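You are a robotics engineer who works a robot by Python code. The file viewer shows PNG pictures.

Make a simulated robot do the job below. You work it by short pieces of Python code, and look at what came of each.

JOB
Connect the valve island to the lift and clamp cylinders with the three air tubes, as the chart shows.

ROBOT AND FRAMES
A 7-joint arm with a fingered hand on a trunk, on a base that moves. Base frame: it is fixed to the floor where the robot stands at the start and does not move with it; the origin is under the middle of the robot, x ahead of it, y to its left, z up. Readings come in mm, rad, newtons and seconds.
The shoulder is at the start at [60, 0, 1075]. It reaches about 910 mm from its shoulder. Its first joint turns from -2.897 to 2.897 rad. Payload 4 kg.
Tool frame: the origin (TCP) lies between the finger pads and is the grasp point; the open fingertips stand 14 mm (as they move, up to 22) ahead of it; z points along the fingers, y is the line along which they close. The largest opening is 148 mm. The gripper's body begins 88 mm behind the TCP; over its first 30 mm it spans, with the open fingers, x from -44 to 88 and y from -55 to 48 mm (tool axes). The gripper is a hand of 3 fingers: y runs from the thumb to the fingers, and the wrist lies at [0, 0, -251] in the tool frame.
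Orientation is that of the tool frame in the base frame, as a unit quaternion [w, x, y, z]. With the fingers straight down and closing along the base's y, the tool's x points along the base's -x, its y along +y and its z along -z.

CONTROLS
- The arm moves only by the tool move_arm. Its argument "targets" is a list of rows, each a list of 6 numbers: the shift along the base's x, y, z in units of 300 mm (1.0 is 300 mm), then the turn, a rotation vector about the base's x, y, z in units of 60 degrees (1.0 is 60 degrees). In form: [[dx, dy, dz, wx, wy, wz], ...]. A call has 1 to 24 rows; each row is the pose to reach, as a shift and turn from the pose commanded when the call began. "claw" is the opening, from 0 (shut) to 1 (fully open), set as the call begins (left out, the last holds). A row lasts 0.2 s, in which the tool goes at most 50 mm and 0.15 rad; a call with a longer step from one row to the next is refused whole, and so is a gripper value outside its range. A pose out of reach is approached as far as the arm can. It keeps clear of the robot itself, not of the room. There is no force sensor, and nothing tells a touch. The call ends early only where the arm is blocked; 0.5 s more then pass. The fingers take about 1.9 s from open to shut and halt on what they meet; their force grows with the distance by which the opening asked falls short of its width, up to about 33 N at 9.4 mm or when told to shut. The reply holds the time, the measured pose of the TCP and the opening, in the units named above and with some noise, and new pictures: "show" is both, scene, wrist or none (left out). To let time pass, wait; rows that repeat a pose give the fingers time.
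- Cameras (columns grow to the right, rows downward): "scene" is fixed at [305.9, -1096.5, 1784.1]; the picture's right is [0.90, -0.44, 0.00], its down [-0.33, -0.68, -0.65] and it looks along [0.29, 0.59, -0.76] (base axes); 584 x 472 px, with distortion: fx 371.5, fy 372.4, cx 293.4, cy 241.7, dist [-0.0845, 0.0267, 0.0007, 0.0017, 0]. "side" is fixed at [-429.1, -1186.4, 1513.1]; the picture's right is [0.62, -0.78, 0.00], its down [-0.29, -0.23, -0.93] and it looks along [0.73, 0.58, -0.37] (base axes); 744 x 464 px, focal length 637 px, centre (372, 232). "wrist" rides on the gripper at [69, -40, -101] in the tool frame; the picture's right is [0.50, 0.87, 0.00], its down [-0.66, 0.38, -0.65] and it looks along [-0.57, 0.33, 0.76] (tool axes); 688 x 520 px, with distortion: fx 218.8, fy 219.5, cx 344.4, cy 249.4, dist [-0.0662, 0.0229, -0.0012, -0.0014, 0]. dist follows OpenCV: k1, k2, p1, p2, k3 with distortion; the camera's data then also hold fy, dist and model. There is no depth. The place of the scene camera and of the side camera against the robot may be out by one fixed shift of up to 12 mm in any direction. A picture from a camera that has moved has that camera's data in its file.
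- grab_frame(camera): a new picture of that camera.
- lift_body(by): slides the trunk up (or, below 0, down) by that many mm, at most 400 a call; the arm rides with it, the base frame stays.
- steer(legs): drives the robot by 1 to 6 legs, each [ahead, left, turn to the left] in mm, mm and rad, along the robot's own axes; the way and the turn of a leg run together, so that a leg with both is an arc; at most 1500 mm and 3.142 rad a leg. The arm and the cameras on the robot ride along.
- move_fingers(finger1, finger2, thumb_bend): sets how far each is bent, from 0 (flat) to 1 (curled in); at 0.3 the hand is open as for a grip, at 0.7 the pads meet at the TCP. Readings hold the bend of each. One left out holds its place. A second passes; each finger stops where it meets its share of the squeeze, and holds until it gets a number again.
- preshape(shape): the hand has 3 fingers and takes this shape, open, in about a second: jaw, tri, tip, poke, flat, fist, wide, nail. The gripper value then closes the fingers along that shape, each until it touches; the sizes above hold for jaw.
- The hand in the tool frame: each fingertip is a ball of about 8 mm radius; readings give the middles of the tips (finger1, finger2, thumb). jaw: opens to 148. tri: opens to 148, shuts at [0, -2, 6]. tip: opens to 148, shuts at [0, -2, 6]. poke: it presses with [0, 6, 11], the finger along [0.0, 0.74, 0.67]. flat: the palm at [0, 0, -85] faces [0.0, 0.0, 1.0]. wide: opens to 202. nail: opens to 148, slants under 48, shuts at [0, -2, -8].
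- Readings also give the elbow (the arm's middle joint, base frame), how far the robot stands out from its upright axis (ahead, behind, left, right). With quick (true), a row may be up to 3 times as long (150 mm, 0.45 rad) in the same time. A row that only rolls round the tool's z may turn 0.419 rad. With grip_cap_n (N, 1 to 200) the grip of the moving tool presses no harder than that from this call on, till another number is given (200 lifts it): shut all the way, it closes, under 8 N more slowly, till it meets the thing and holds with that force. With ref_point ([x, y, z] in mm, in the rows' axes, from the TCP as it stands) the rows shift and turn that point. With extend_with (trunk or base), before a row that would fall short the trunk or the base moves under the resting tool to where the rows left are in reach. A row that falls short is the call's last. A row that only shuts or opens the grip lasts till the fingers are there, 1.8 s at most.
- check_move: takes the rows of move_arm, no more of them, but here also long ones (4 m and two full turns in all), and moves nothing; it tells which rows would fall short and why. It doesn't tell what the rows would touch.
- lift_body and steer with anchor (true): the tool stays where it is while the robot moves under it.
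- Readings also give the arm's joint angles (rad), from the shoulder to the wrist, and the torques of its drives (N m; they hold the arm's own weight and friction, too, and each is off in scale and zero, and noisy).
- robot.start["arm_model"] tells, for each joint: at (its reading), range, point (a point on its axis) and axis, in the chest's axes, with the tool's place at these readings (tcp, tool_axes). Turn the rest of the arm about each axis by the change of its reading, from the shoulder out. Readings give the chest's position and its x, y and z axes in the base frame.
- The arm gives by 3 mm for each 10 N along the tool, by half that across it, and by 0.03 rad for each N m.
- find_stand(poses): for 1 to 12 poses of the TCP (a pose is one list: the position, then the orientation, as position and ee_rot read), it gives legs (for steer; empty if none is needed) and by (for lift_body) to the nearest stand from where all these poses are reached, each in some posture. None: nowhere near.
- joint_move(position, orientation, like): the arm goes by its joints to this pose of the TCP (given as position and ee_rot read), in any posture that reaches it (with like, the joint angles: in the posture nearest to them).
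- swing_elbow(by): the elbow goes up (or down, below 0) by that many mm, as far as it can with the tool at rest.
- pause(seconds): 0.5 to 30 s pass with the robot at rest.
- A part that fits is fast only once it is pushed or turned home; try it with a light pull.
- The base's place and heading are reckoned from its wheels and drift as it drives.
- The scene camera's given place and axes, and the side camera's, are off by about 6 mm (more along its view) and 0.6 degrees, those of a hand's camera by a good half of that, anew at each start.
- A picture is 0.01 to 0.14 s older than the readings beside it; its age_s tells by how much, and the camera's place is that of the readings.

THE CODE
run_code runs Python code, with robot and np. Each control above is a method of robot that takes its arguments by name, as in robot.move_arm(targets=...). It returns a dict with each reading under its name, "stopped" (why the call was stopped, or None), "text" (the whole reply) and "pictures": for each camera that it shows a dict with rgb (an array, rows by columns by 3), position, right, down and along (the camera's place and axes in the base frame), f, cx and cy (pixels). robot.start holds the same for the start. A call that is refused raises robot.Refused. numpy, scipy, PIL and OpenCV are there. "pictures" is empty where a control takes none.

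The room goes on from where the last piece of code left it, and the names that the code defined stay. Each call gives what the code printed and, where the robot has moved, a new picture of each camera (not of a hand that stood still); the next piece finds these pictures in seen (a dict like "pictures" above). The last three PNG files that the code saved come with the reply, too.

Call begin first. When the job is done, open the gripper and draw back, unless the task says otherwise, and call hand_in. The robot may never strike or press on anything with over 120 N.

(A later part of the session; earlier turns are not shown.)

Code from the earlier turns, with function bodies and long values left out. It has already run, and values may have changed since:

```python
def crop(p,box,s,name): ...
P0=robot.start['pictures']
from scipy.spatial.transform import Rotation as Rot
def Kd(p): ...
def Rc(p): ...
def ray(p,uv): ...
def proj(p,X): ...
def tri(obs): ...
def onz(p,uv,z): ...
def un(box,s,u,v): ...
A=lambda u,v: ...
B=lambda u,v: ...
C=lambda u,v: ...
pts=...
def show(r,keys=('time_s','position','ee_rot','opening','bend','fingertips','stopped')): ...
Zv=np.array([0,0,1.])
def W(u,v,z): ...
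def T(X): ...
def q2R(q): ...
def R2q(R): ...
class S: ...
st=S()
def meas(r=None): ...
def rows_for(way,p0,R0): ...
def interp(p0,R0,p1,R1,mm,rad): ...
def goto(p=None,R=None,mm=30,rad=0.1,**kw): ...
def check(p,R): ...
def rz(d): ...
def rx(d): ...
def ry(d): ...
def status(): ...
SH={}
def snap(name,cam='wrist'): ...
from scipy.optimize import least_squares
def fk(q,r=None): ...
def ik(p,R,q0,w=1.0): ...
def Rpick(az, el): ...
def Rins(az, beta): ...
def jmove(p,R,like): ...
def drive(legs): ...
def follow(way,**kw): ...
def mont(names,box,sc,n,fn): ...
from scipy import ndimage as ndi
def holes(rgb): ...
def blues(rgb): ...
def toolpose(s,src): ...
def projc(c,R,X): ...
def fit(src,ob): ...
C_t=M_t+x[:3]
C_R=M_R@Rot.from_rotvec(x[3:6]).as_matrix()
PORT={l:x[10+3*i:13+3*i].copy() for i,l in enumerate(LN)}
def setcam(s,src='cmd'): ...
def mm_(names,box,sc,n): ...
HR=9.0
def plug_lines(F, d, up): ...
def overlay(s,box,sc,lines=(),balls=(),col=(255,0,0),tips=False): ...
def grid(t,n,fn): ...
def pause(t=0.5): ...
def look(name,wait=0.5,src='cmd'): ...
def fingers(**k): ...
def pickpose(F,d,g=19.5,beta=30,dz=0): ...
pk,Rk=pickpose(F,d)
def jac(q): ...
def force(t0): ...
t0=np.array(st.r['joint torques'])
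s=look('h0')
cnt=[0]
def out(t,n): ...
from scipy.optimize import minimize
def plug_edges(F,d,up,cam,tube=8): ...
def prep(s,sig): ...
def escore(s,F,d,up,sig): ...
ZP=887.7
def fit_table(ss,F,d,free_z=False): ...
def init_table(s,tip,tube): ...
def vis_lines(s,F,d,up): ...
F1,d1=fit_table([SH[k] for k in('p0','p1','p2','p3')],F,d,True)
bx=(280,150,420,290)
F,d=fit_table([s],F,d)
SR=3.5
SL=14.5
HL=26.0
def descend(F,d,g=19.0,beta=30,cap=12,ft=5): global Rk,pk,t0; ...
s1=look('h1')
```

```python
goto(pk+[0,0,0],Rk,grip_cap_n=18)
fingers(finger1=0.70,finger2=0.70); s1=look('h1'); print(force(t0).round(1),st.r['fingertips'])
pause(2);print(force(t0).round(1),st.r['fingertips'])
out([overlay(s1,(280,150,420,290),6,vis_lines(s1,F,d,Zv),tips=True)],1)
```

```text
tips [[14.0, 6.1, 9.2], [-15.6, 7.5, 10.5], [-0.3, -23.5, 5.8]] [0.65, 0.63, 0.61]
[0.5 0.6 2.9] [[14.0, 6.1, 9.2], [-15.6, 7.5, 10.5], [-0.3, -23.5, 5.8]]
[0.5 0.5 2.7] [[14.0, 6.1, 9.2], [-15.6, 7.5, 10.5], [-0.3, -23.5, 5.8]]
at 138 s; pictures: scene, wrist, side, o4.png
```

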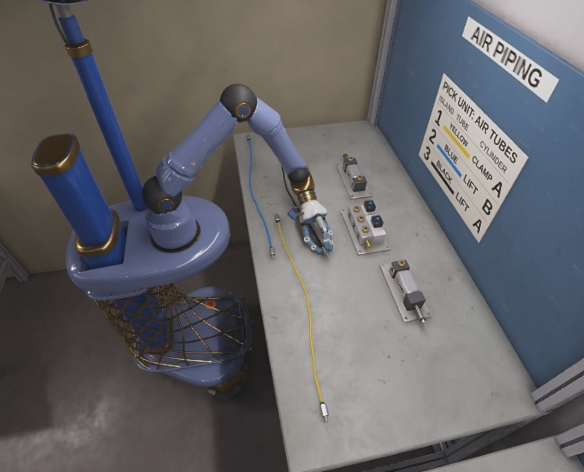

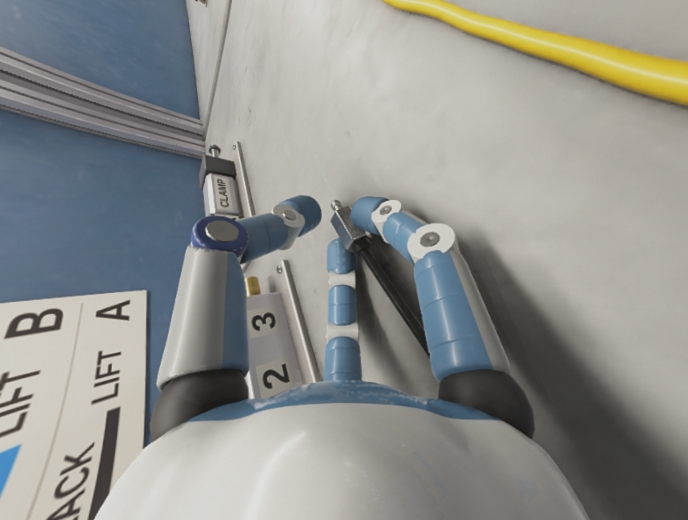

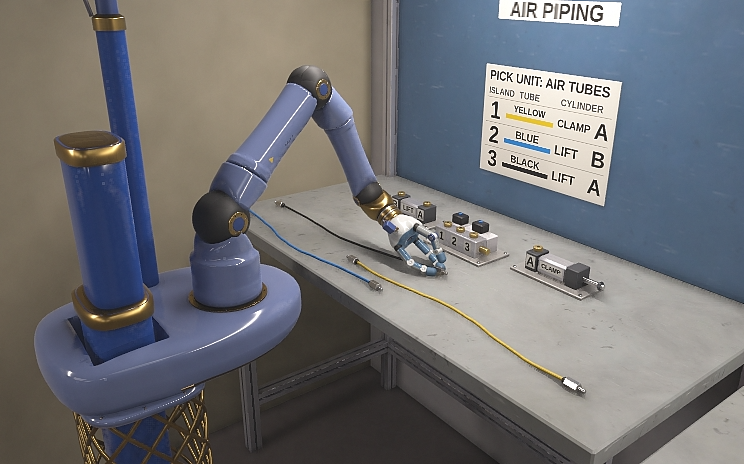

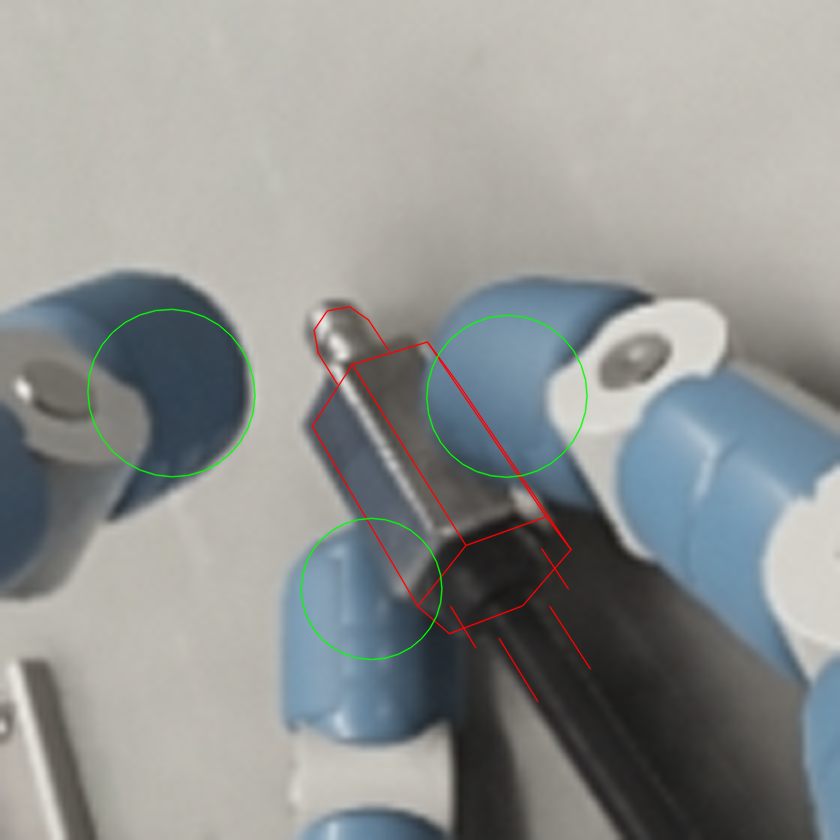

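```python
def totool(s):
    # the same picture, with the camera placed in the tool frame
    t=dict(s); t['position']=C_t.copy(); t['right'],t['down'],t['along']=C_R[:,0],C_R[:,1],C_R[:,2]; t['cmd']=(np.zeros(3),np.eye(3)); return t
def fit_hand(t,F,d,up,prior=None,rolls=(0,20,40)):
    best=None
    d=d/np.linalg.norm(d);up=up-d*(up@d);up/=np.linalg.norm(up);c0=F-d*8
    def un_(x):
        R=Rot.from_rotvec(x[3:]/12).as_matrix();dd=R@d;return c0+x[:3]+dd*8,dd,R@up
    for ro in rolls:
        x=np.r_[0,0,0,d*np.radians(ro)*12]
        for sig in(1.6,0.8):
            f=lambda x:-escore(t,*un_(x),sig)+(prior(*un_(x)) if prior else 0)
            o=minimize(f,x,method='Nelder-Mead',options=dict(initial_simplex=np.vstack([x,x+np.eye(6)*sig*.6]),xatol=.03,fatol=1e-3));x=o.x
        if best is None or o.fun<best[0]: best=(o.fun,un_(x))
    return best[1]
def pinch_prior(tips):
    def pr(F,d,up):
        ds=[np.linalg.norm(np.cross(tp-F,d)) for tp in tips[:2]]
        return 0.05*(ds[0]-ds[1])**2
    return pr
def desc(H): 
    F,d,up=H; return 'F %s d %s beta %.1f side %.1f tip %s'%(F.round(1),d.round(3),np.degrees(np.arctan2(-d[1],d[2])),np.degrees(np.arcsin(d[0])),(F+d*SL).round(1))
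goto(pk+[0,0,30],Rk,mm=6); s=look('h2'); print(force(t0).round(1),st.r['fingertips'])
t=totool(s)
H=(Rk.T@(F-pk)+[0,-1,2],Rk.T@d,Rk.T@Zv); print(desc(H))
H=fit_hand(t,*H,prior=pinch_prior(t['tips'])); print(desc(H))
sd=snap('side','side')
out([overlay(t,(305,180,395,270),8),overlay(t,(305,180,395,270),8,vis_lines(t,*H),tips=True),overlay(sd,(385,215,457,287),10)],3)
```

```text
[-0.6  0.5  0.1] [[14.0, 6.1, 9.2], [-14.9, 11.3, 10.1], [-0.3, -23.5, 5.8]]
F [ 0.  -0.7 24.5] d [ 0.    -0.5    0.866] beta 30.0 side 0.0 tip [ 0. -8. 37.]
F [-1.4  1.5 24.3] d [-0.071 -0.505  0.86 ] beta 30.4 side -4.1 tip [-2.4 -5.8 36.8]
at 140 s; pictures: scene, wrist, side
```

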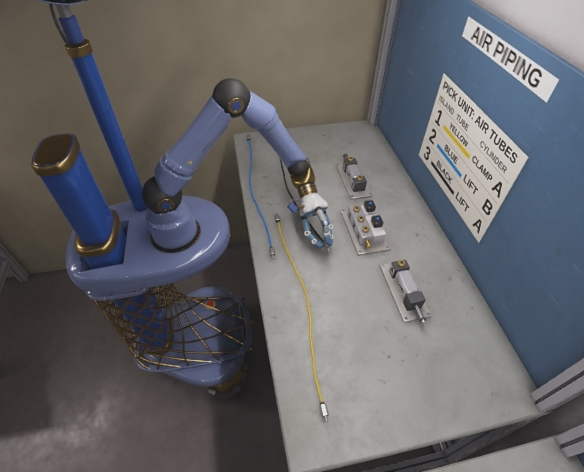

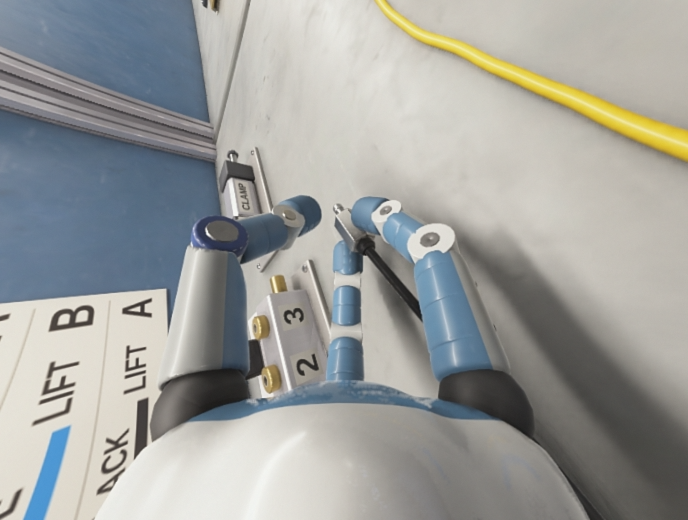

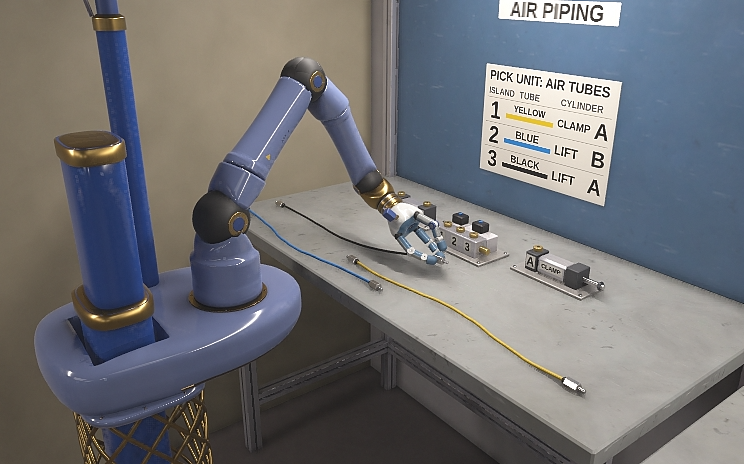

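```python
out([overlay(t,(305,180,395,270),8),overlay(t,(305,180,395,270),8,vis_lines(t,*H),tips=True),overlay(sd,(385,215,457,287),10)],2)
```

```text
at 140 s; pictures: o6.png
```

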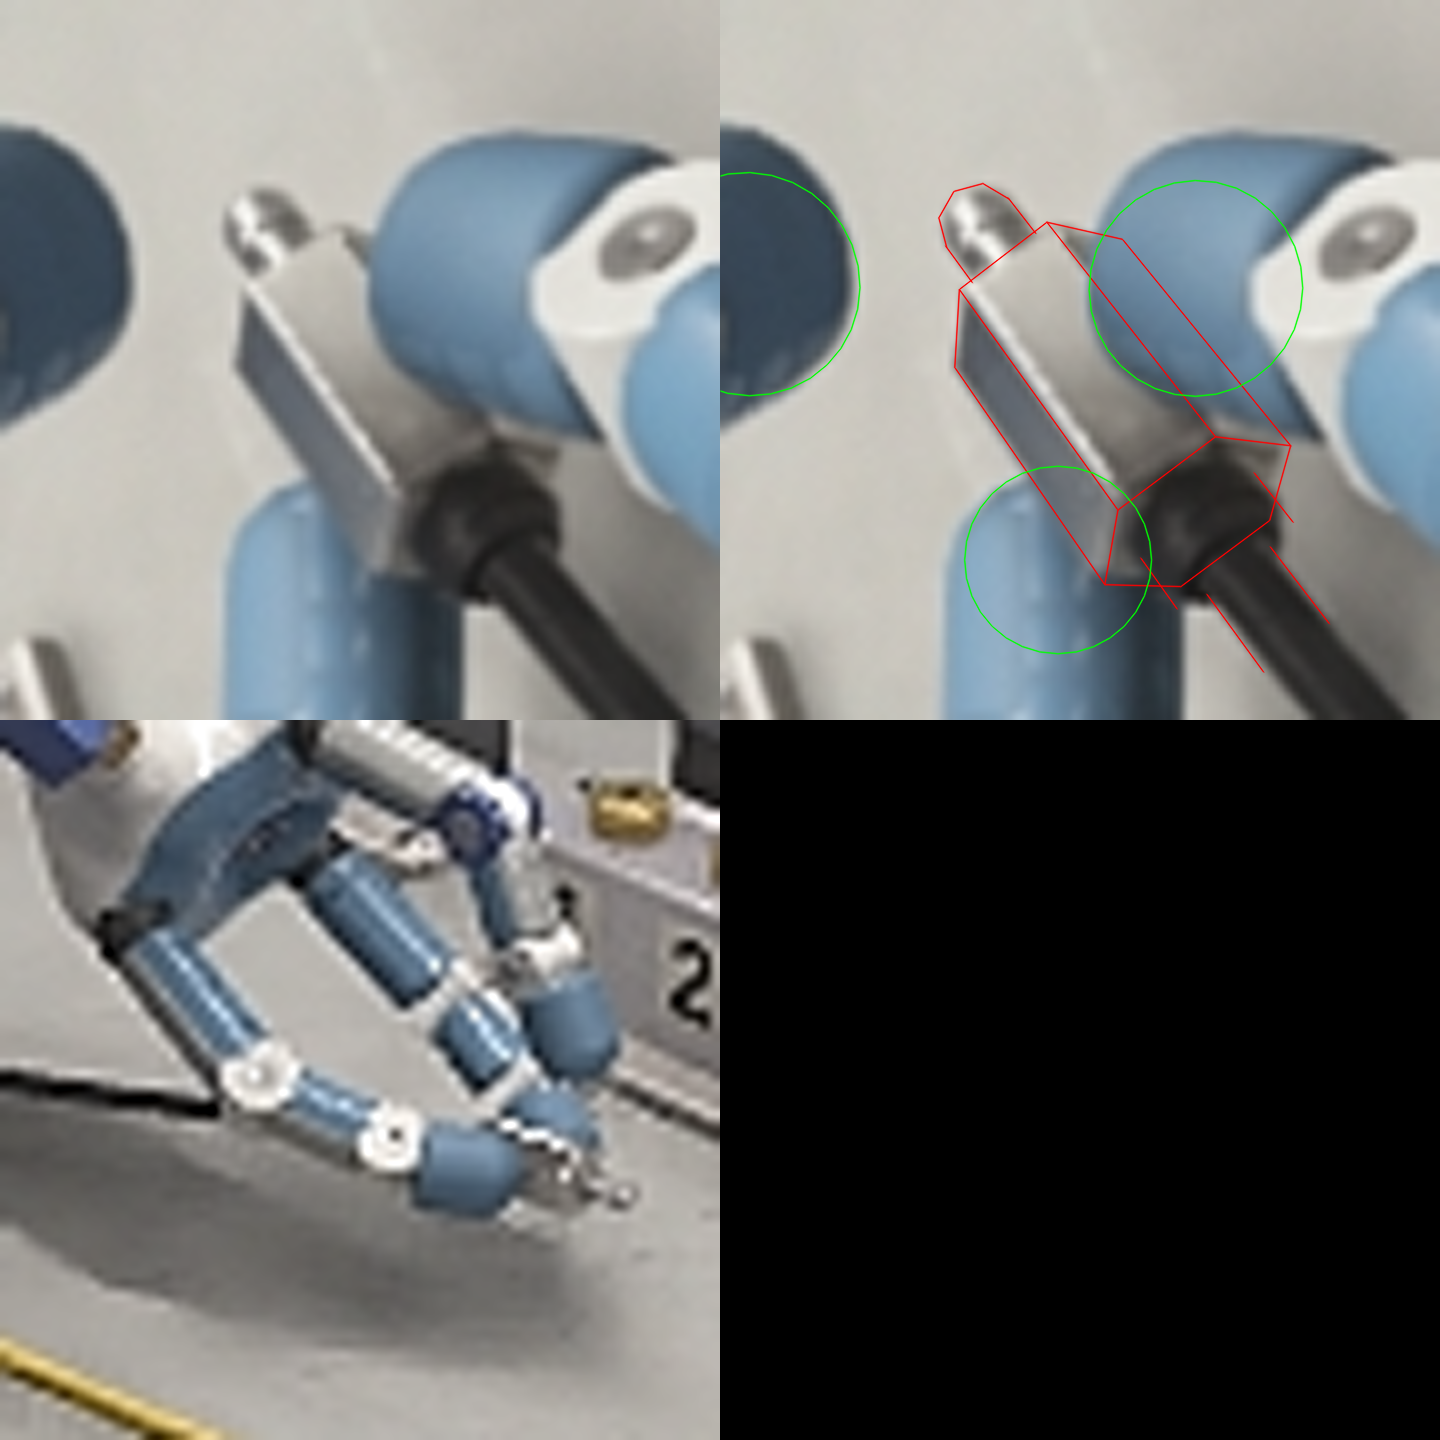

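```python
def inhand(name,H,rolls=(0,),src='cmd'):
    s=look(name,src=src);t=totool(s);H=fit_hand(t,*H,prior=pinch_prior(t['tips']),rolls=rolls);print(desc(H),st.r['fingertips']);return t,H
ims=[]
goto((825,-255,990),Rpick(-85,75),mm=12,rad=0.08); t,H=inhand('h3',H); ims.append(overlay(t,(305,180,395,270),8,vis_lines(t,*H)))
goto((850,-250,1010),Rins(265,30),mm=12,rad=0.08); t,H=inhand('h4',H); ims.append(overlay(t,(305,180,395,270),8,vis_lines(t,*H)))
out(ims,2); status()
```

```text
F [-2.6 -1.9 22.5] d [-0.121 -0.72   0.683] beta 46.5 side -6.9 tip [ -4.3 -12.4  32.4] [[13.0, 6.2, 8.7], [-14.9, 11.3, 10.1], [-0.3, -23.5, 5.8]]
F [-3.7 -2.  18.8] d [-0.198 -0.736  0.648] beta 48.6 side -11.4 tip [ -6.6 -12.6  28.2] [[11.1, 6.5, 7.9], [-12.8, 12.0, 9.6], [-0.3, -23.5, 5.8]]
t 146.6 p [ 849.7 -249.  1010. ] err [-0.3  1.   0. ] rot err deg [ 0.14 -0.05  0.09] 
 q [0.719, 0.66, 0.396, 1.372, 0.269, 1.319, -1.957] elbow [ 545. -275. 1323.] 
 open 16.7 [0.66, 0.64, 0.61] [[11.1, 6.5, 7.9], [-12.8, 12.0, 9.6], [-0.3, -23.5, 5.8]]
at 147 s; pictures: scene, wrist, side, o7.png
```

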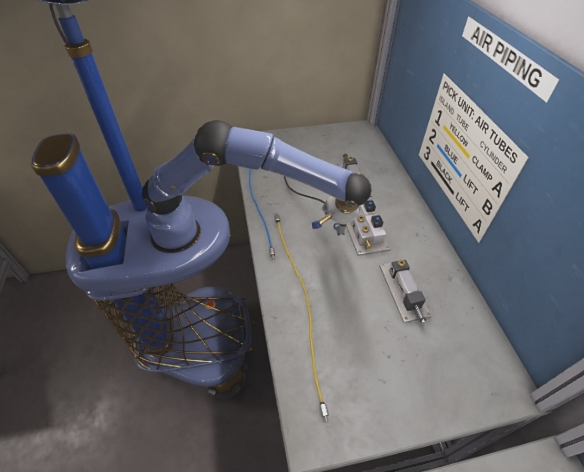

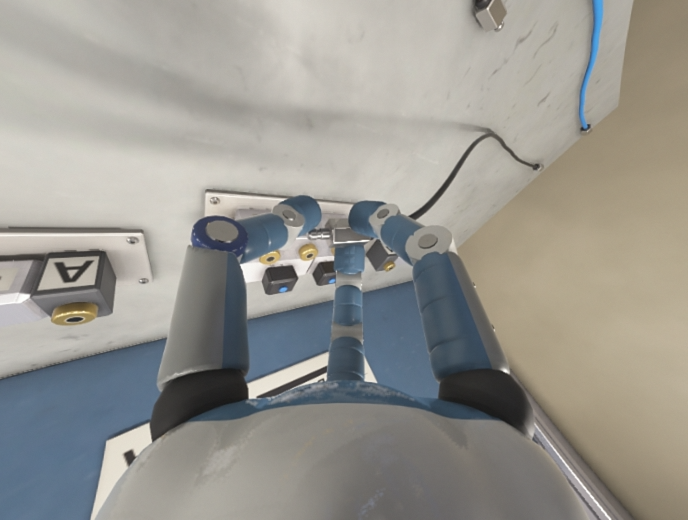

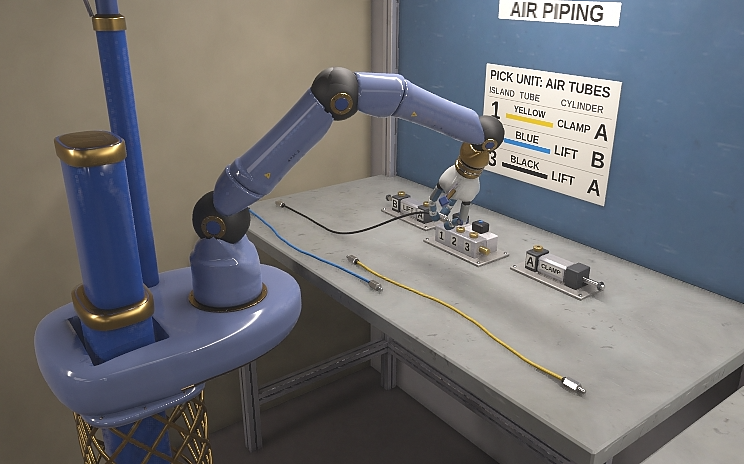

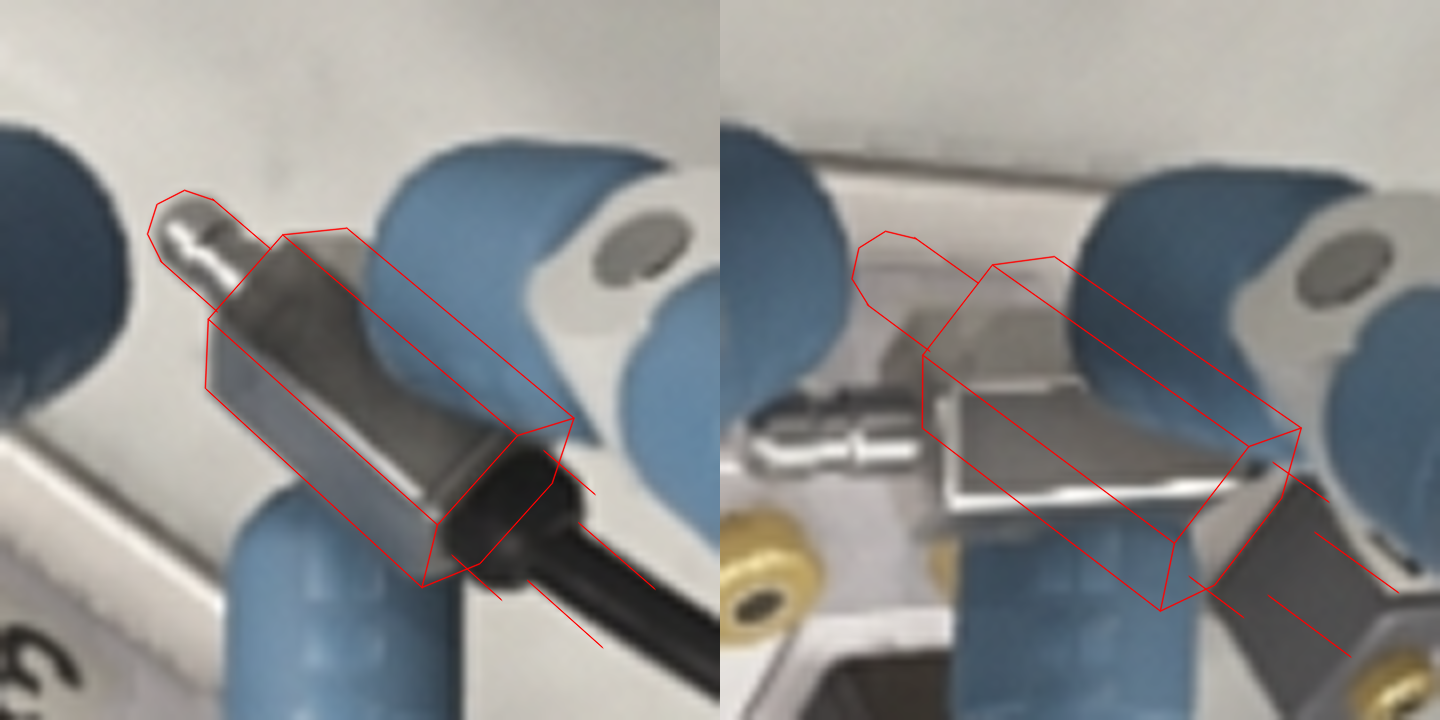

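```python
goto((825,-255,975),Rpick(-85,75),mm=12,rad=0.08); s1=look('h5'); print(st.r['fingertips'])
goto(pk+[0,0,20],Rk,mm=10,rad=0.08); s2=look('h6'); print(st.r['fingertips'])
sd=snap('side','side')
out([overlay(s1,(305,180,395,270),8,tips=True),overlay(s2,(305,180,395,270),8,tips=True),overlay(sd,(385,215,457,287),10)],2)
```

```text
[[11.1, 6.5, 7.9], [-12.8, 12.0, 9.6], [-0.3, -23.5, 5.8]]
[[9.8, 6.6, 8.5], [-10.8, 10.1, 9.6], [-0.3, -23.5, 5.8]]
at 153 s; pictures: scene, wrist, side, o8.png
```

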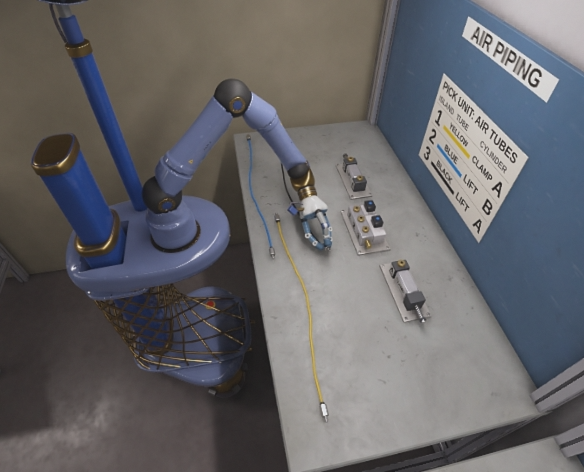

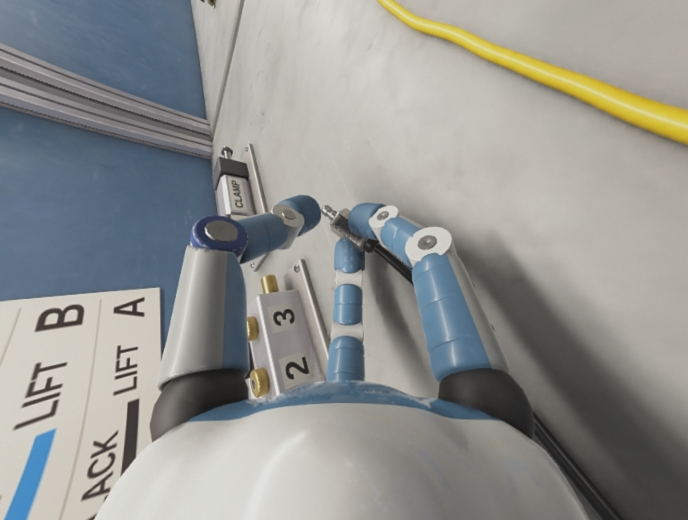

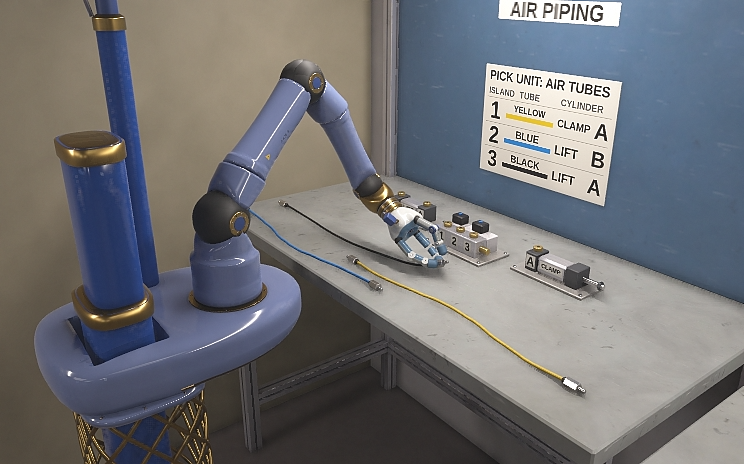

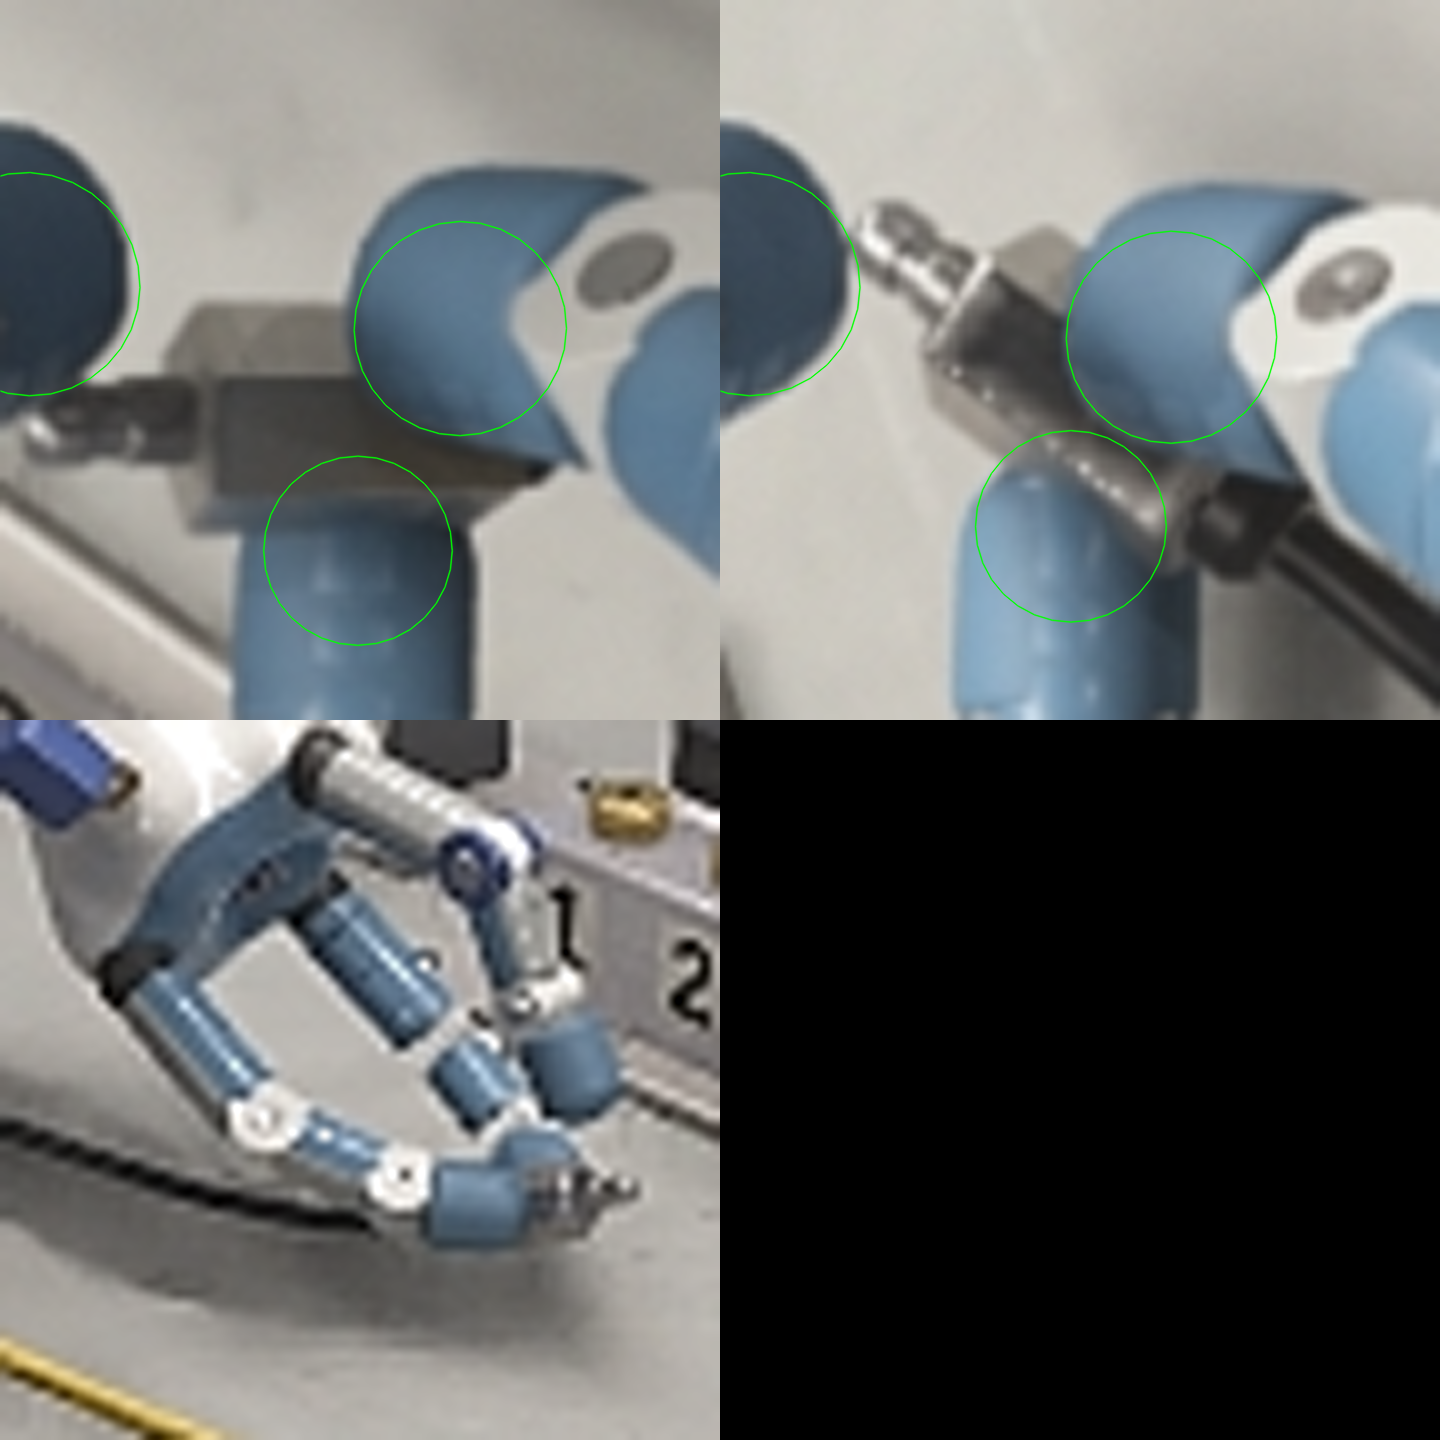

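```python
def from_pts(t,tip,tube,depth):
    # start pose from the tip ball and the tube's exit, with the body's middle at this distance from the camera
    o,a=ray(t,tip);_,b=ray(t,tube);L=SL-SR+HL+5.5;res=[]
    for sg in (0.,0.35,0.7,-0.35):
        A_=o+a*(depth+sg*L/2);B_=o+b*(depth-sg*L/2);d=(A_-B_)/np.linalg.norm(A_-B_)
        res.append(((A_+B_)/2+d*(L/2-(SL-SR)),d,np.array([0,0,-1.])))
    return res
bx=(305,180,395,270);ims=[]
for k,tip,tube in(('h5',(55,425),(700,440)),('h6',(895-720,245),(1275-720,555))):
    t=totool(SH[k]);c=[]
    for h in from_pts(t,un(bx,8,*tip),un(bx,8,*tube),136):
        h=fit_hand(t,*h);c.append((escore(t,*h,0.8),h))
    c.sort(key=lambda a:-a[0])
    for sc,h in c[:3]:
        print(k,round(sc,2),desc(h),[(np.linalg.norm(np.cross(tp-h[0],h[1])).round(1),((tp-h[0])@h[1]).round(1)) for tp in t['tips'][:2]])
    ims.append(overlay(t,bx,8,vis_lines(t,*c[0][1]),tips=True))
out(ims,2)
```

```text
h5 7.95 F [-5.5 -7.4  6.3] d [-0.616 -0.784  0.075] beta 84.5 side -38.0 tip [-14.5 -18.7   7.4] [(np.float64(5.5), np.float64(-21.0)), (np.float64(18.2), np.float64(-10.5))]
h5 7.94 F [-5.  -7.6  5.7] d [-0.639 -0.761  0.116] beta 81.3 side -39.7 tip [-14.3 -18.6   7.4] [(np.float64(5.7), np.float64(-20.7)), (np.float64(19.2), np.float64(-9.5))]
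h5 7.72 F [-0.4 -8.9 -0.6] d [-0.156 -0.884 -0.441] beta 116.5 side -9.0 tip [ -2.7 -21.7  -7. ] [(np.float64(8.7), np.float64(-19.1)), (np.float64(15.9), np.float64(-21.0))]
h6 8.86 F [ 3.2 -7.2 11.4] d [ 0.037 -0.954  0.297] beta 72.7 side 2.1 tip [  3.7 -21.   15.7] [(np.float64(7.3), np.float64(-13.8)), (np.float64(13.7), np.float64(-17.6))]
h6 8.39 F [ 1.8 -4.2 12.9] d [-0.201 -0.721  0.663] beta 47.4 side -11.6 tip [ -1.1 -14.6  22.5] [(np.float64(6.9), np.float64(-12.3)), (np.float64(16.6), np.float64(-10.0))]
h6 8.39 F [ 1.8 -4.2 12.9] d [-0.2   -0.721  0.663] beta 47.4 side -11.5 tip [ -1.1 -14.6  22.6] [(np.float64(7.0), np.float64(-12.3)), (np.float64(16.5), np.float64(-10.0))]
at 153 s; pictures: o9.png
```

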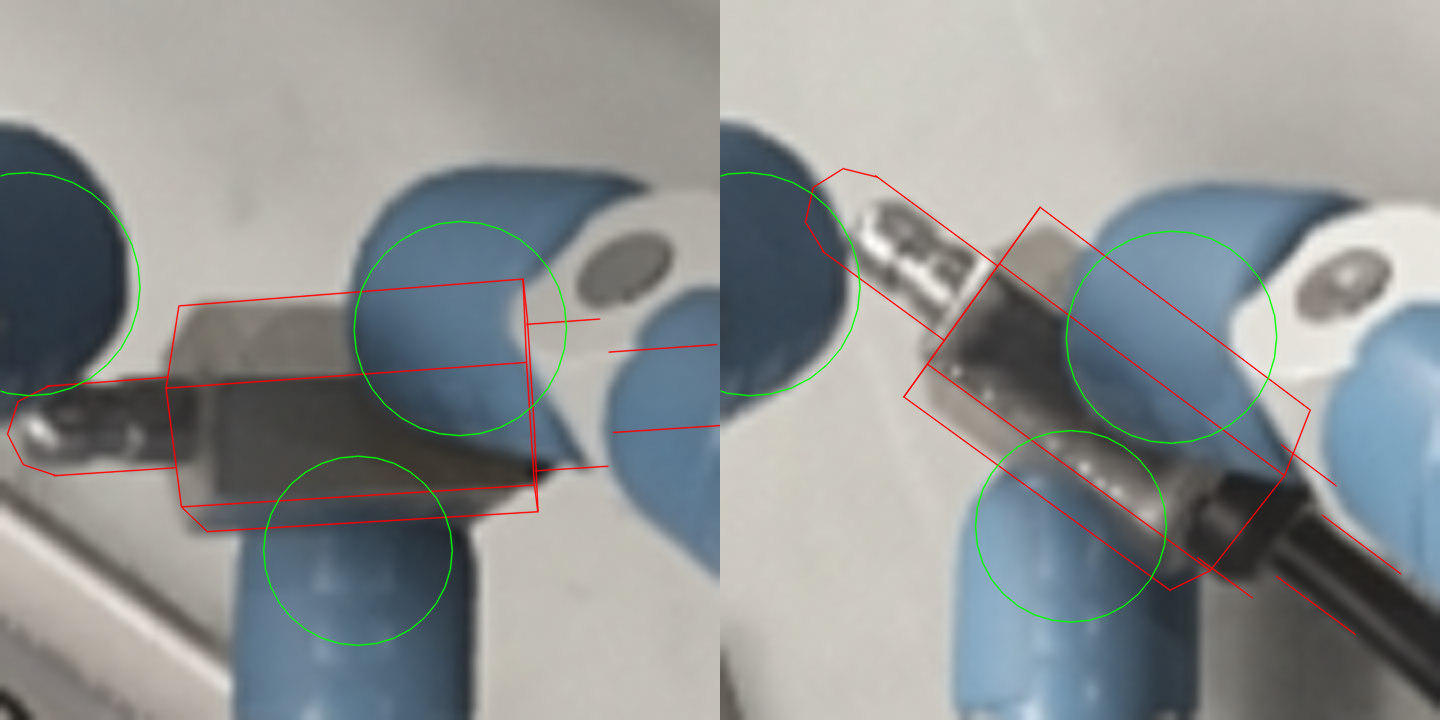

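```python
def tcam(p):
    p=dict(p);p['rgb']=np.array(p['rgb']).astype(np.uint8)
    for k in('position','right','down','along'): p[k]=T(p[k])
    return p
Fk0=np.array([815.3,-278.3,887.7]);dk0=np.array([.119,-.993,0])
cal={'side':[(PORT[k],pts[k][0]) for k in('LB','LA','1','2','3','CA')]+[(Fk0-dk0*13,A(368,499)),(PORT['b1'],A(504,215)),(PORT['b2'],A(603,256))],
     'scene':[(PORT[k],pts[k][1]) for k in('LB','LA','1','2','3','CA')]+[(Fk0-dk0*13,B(463,643)),(PORT['b1'],B(702,415)),(PORT['b2'],B(739,493))]}
FIX={}
for cam in cal:
    p=tcam(P0[cam])
    def mk(x):
        q={k:v for k,v in p.items() if k!='rgb'};R=Rot.from_rotvec(x[3:]).as_matrix();q['position']=p['position']+x[:3]
        for k in('right','down','along'): q[k]=R@p[k]
        return q
    f=lambda x:np.r_[np.ravel([proj(mk(x),X)[0]-uv for X,uv in cal[cam]])/0.3,x[:3]/10,x[3:]/0.01]
    o=least_squares(f,np.zeros(6));FIX[cam]=mk(o.x);print(cam,o.x.round(4),(o.fun[:-6]*.3).round(1))
def fixed(cam):
    s=snap(cam,cam);s.update(FIX[cam]);return s
sd=fixed('side');s=SH['h6']
X,e=tri([(s,un(bx,8,895-720,245)),(sd,un((385,215),10,620,470))]);Xt=st.R.T@(X-st.p);print(X,e,Xt,np.linalg.norm(Xt-C_t))
out([overlay(sd,(415,240,460,280),18,balls=[(X,3.5)],tips=True),overlay(s,(315,190,387,262),10)],2)
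```

```text
side [ 6.4012e+00 -9.3272e+00 -9.6120e-01  2.2000e-03 -5.1000e-03  3.9000e-03] [-0.1 -0.3 -0.1 -0.2  0.  -0.5  0.1 -0.5 -0.1 -0.8 -0.  -0.3  0.1  0.4
 -0.1  1.3  0.1  1. ]
scene [-4.1580e+00 -2.5863e+00  2.9617e+00  1.0000e-03 -1.0800e-02  6.7000e-03] [-0.   0.   0.1 -0.2  0.2 -0.3  0.2 -0.2  0.1 -0.3 -0.2 -0.1 -0.1  0.6
 -0.1  0.4 -0.1  0.1]
[ 826.60765605 -294.53850824  915.29205408] [0.6, 0.6] [ -4.65091953 -11.40724412  27.54791615] 152.53527559831116
at 153 s; pictures: o10.png
```

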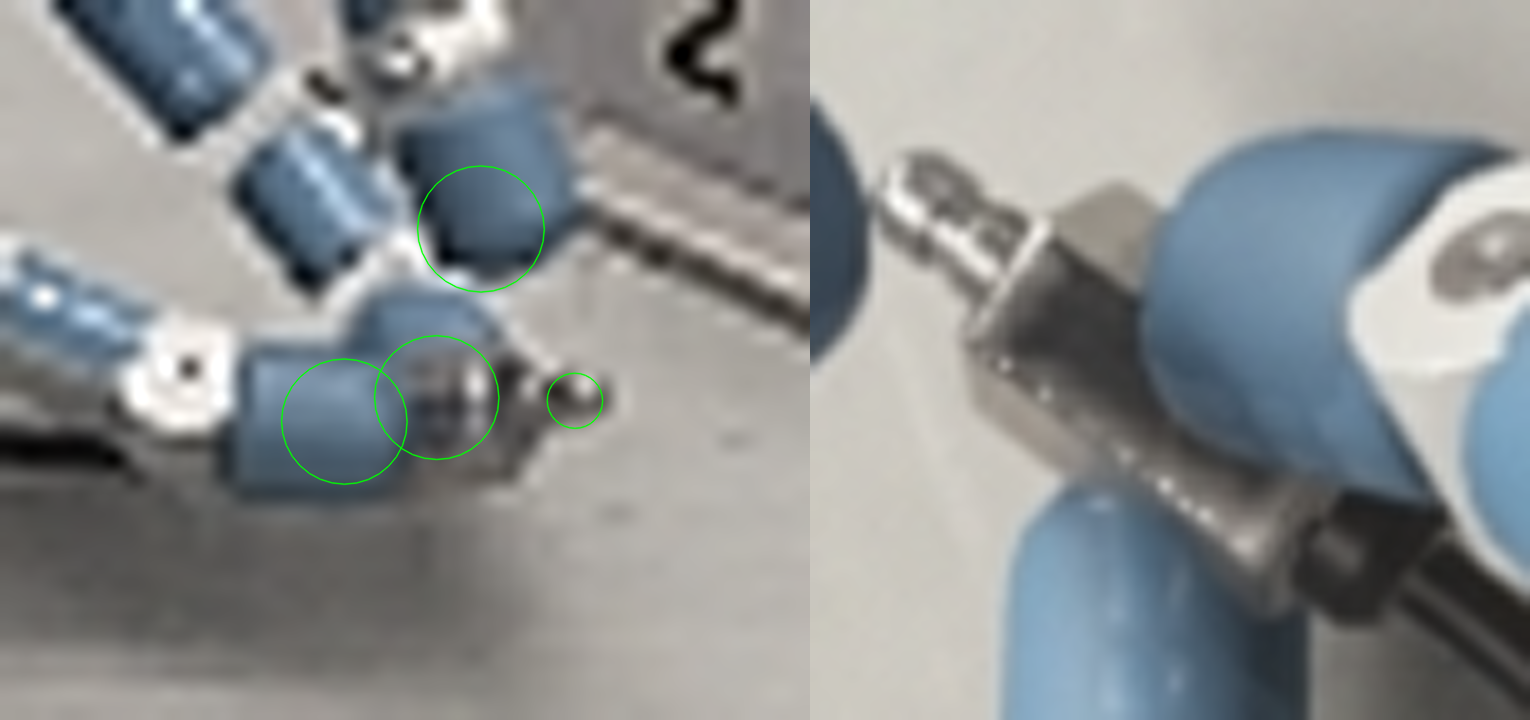

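```python
goto(pk+[0,0,9],Rk,mm=4); pause(1); print(st.r['fingertips'],st.r['bend'],force(t0).round(1))
ims=[];bx=(310,185,390,265)
s=look('k0');ims.append(overlay(s,bx,6,tips=True))
for b in (0.68,0.665,0.65,0.64,0.63):
    fingers(finger1=b,finger2=b); s=look('k');print(b,st.r['fingertips'],force(t0).round(1)); ims.append(overlay(s,bx,6,tips=True))
out(ims,3)
```

```text
[[9.8, 6.6, 8.5], [-10.8, 10.1, 9.6], [-0.3, -23.5, 5.8]] [0.67, 0.65, 0.61] [-0.1  0.5  0.4]
tips [[11.3, 5.5, 5.6], [-11.9, 5.2, 6.1], [-0.3, -23.5, 5.8]] [0.67, 0.67, 0.61]
0.68 [[9.9, 6.1, 4.8], [-11.6, 5.2, 6.1], [-0.3, -23.5, 5.8]] [-0.   0.3  0.4]
tips [[13.2, 6.9, 5.3], [-13.7, 7.9, 6.2], [-0.3, -23.5, 5.8]] [0.66, 0.66, 0.61]
0.665 [[13.2, 6.9, 5.3], [-13.1, 8.0, 5.9], [-0.3, -23.5, 5.8]] [-0.   0.5  0.2]
tips [[14.1, 8.5, 5.8], [-14.9, 9.2, 6.2], [-0.3, -23.5, 5.8]] [0.65, 0.65, 0.61]
0.65 [[14.1, 8.5, 5.8], [-14.9, 9.2, 6.2], [-0.3, -23.5, 5.8]] [-0.1  0.4  0.2]
tips [[17.3, 9.2, 5.9], [-15.7, 8.5, 5.9], [-0.3, -23.5, 5.8]] [0.64, 0.64, 0.61]
0.64 [[17.3, 9.2, 5.9], [-15.7, 8.5, 5.9], [-0.3, -23.5, 5.8]] [-0.2  0.4  0.3]
tips [[18.4, 9.4, 5.8], [-18.2, 10.8, 5.7], [-0.3, -23.5, 5.8]] [0.63, 0.63, 0.61]
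0.63 [[18.4, 9.4, 5.8], [-18.2, 10.8, 5.7], [-0.3, -23.5, 5.8]] [-0.1  0.5  0.2]
at 162 s; pictures: scene, wrist, side, o11.png
```

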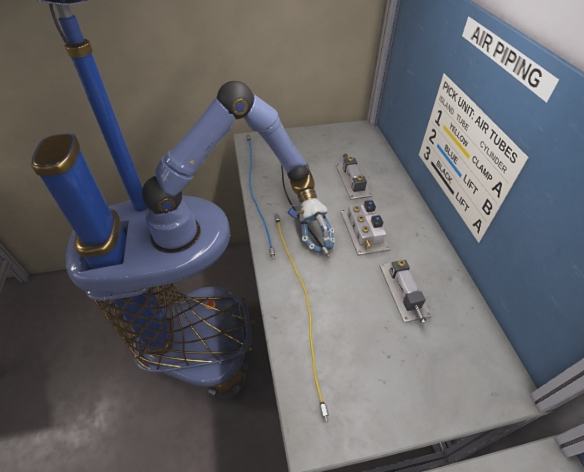

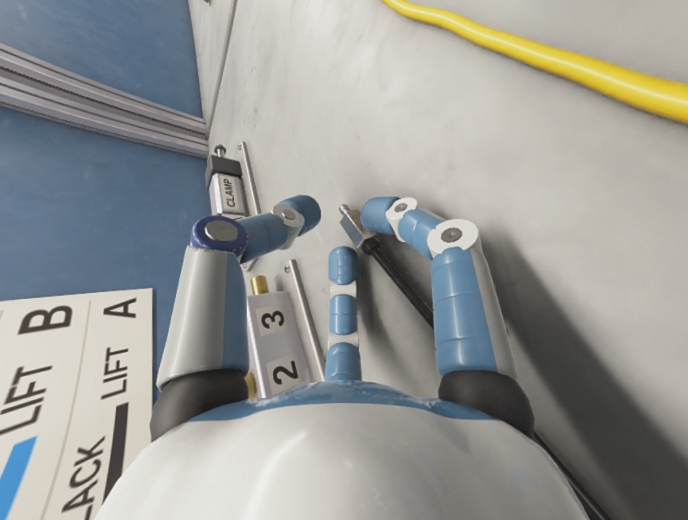

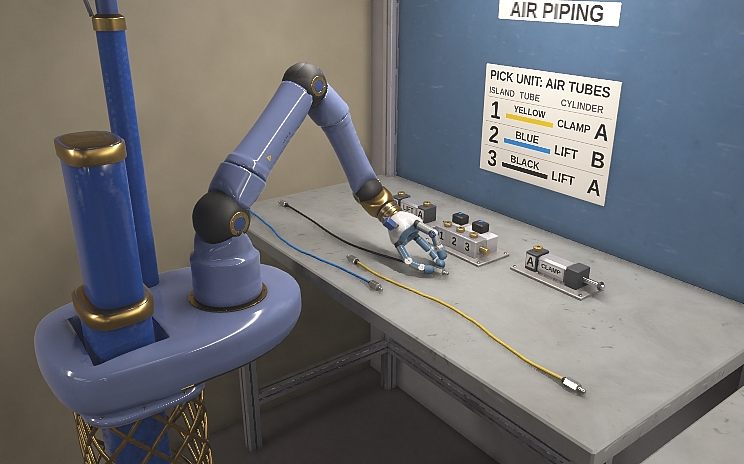

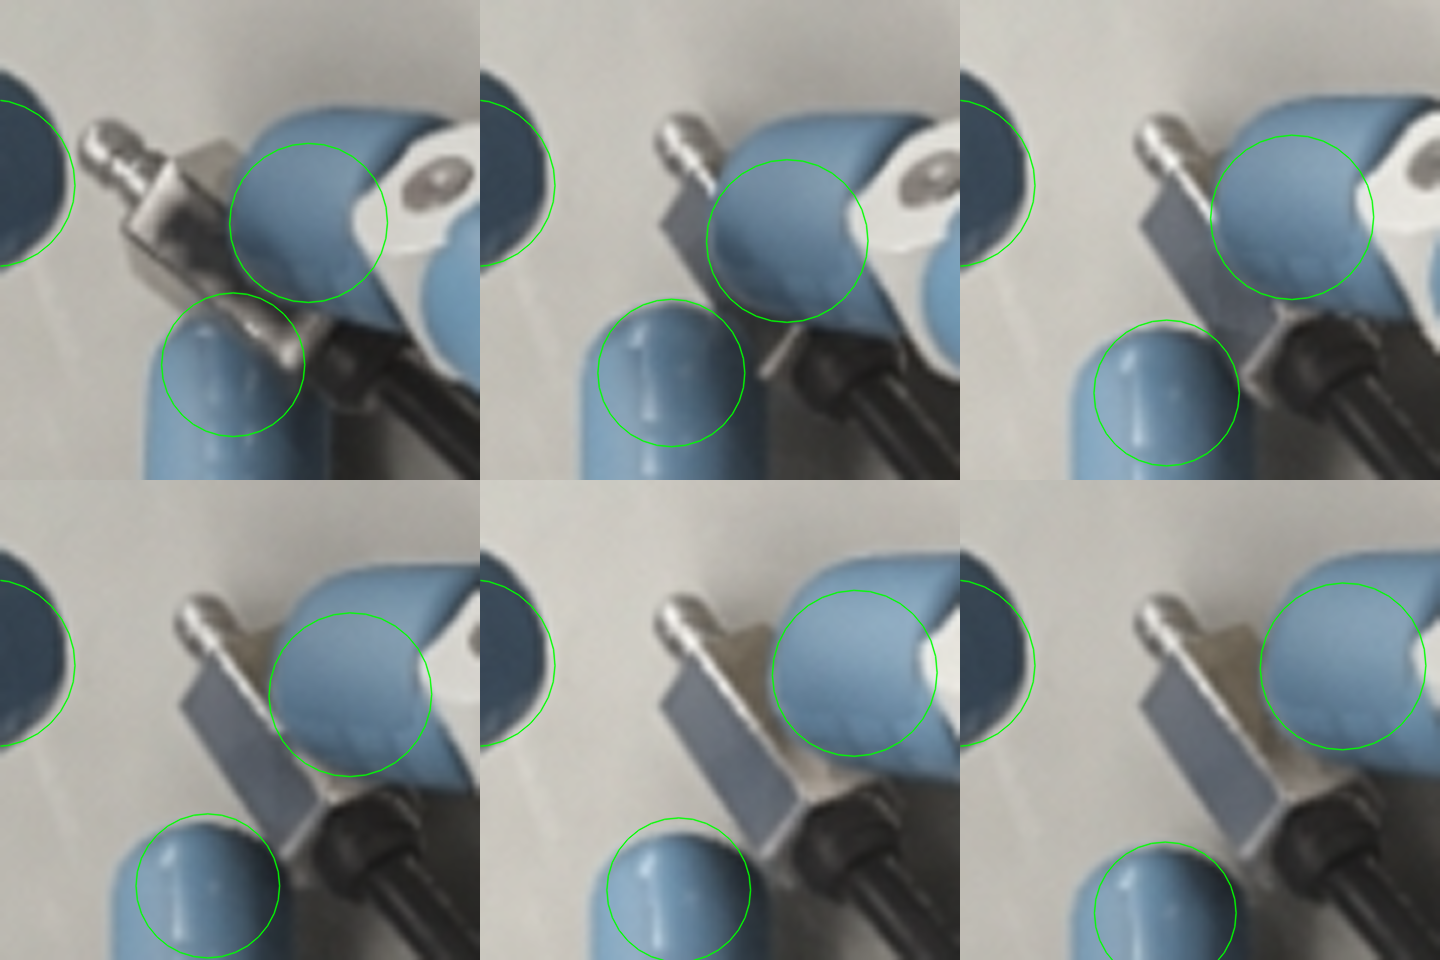

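```python
def escore(s,F,d,up,sig):
    gx,gy,ok=prep(s,sig);E=np.array(plug_edges(F,d,up,s['position']))
    uv=proj(s,E.reshape(-1,3)).reshape(-1,2,2);t=np.linspace(.08,.92,8)[None,:,None]
    P=uv[:,:1]*(1-t)+uv[:,1:]*t;D=uv[:,1]-uv[:,0];L=np.linalg.norm(D,axis=1)+1e-9;N=np.c_[-D[:,1],D[:,0]]/L[:,None]
    co=[P[...,1].ravel(),P[...,0].ravel()];Nn=np.repeat(N,8,0)
    g=np.array([ndi.map_coordinates(gx[...,c],co,order=1)*Nn[:,0]+ndi.map_coordinates(gy[...,c],co,order=1)*Nn[:,1] for c in range(3)])
    g=np.sqrt((g**2).mean(0));g=g/(g+8)
    o=ndi.map_coordinates(ok,co,order=1)
    return 20*((g*o+0.25*(1-o))*np.repeat(L,8)).sum()/8/L.sum()
goto(pk+[0,0,15],Rk,mm=5,claw=0.3); s=look('k1',1.0)
best=None
for du in(-4,0,4):
    for dv in(-8,-4,0,4):
        h=fit_table([s],F+[du,dv,0],d);sc=escore(s,*h,Zv,0.8)
        if best is None or sc>best[0]: best=(sc,h)
F,d=best[1];print(best)
out([overlay(s,(305,180,395,270),8,vis_lines(s,F,d,Zv))],1)
```

```text
(np.float64(10.276923110886491), (array([ 822.22253379, -287.39484855,  887.7       ]), array([ 0.22842664, -0.97356113,  0.        ])))
at 164 s; pictures: scene, wrist, side, o12.png
```

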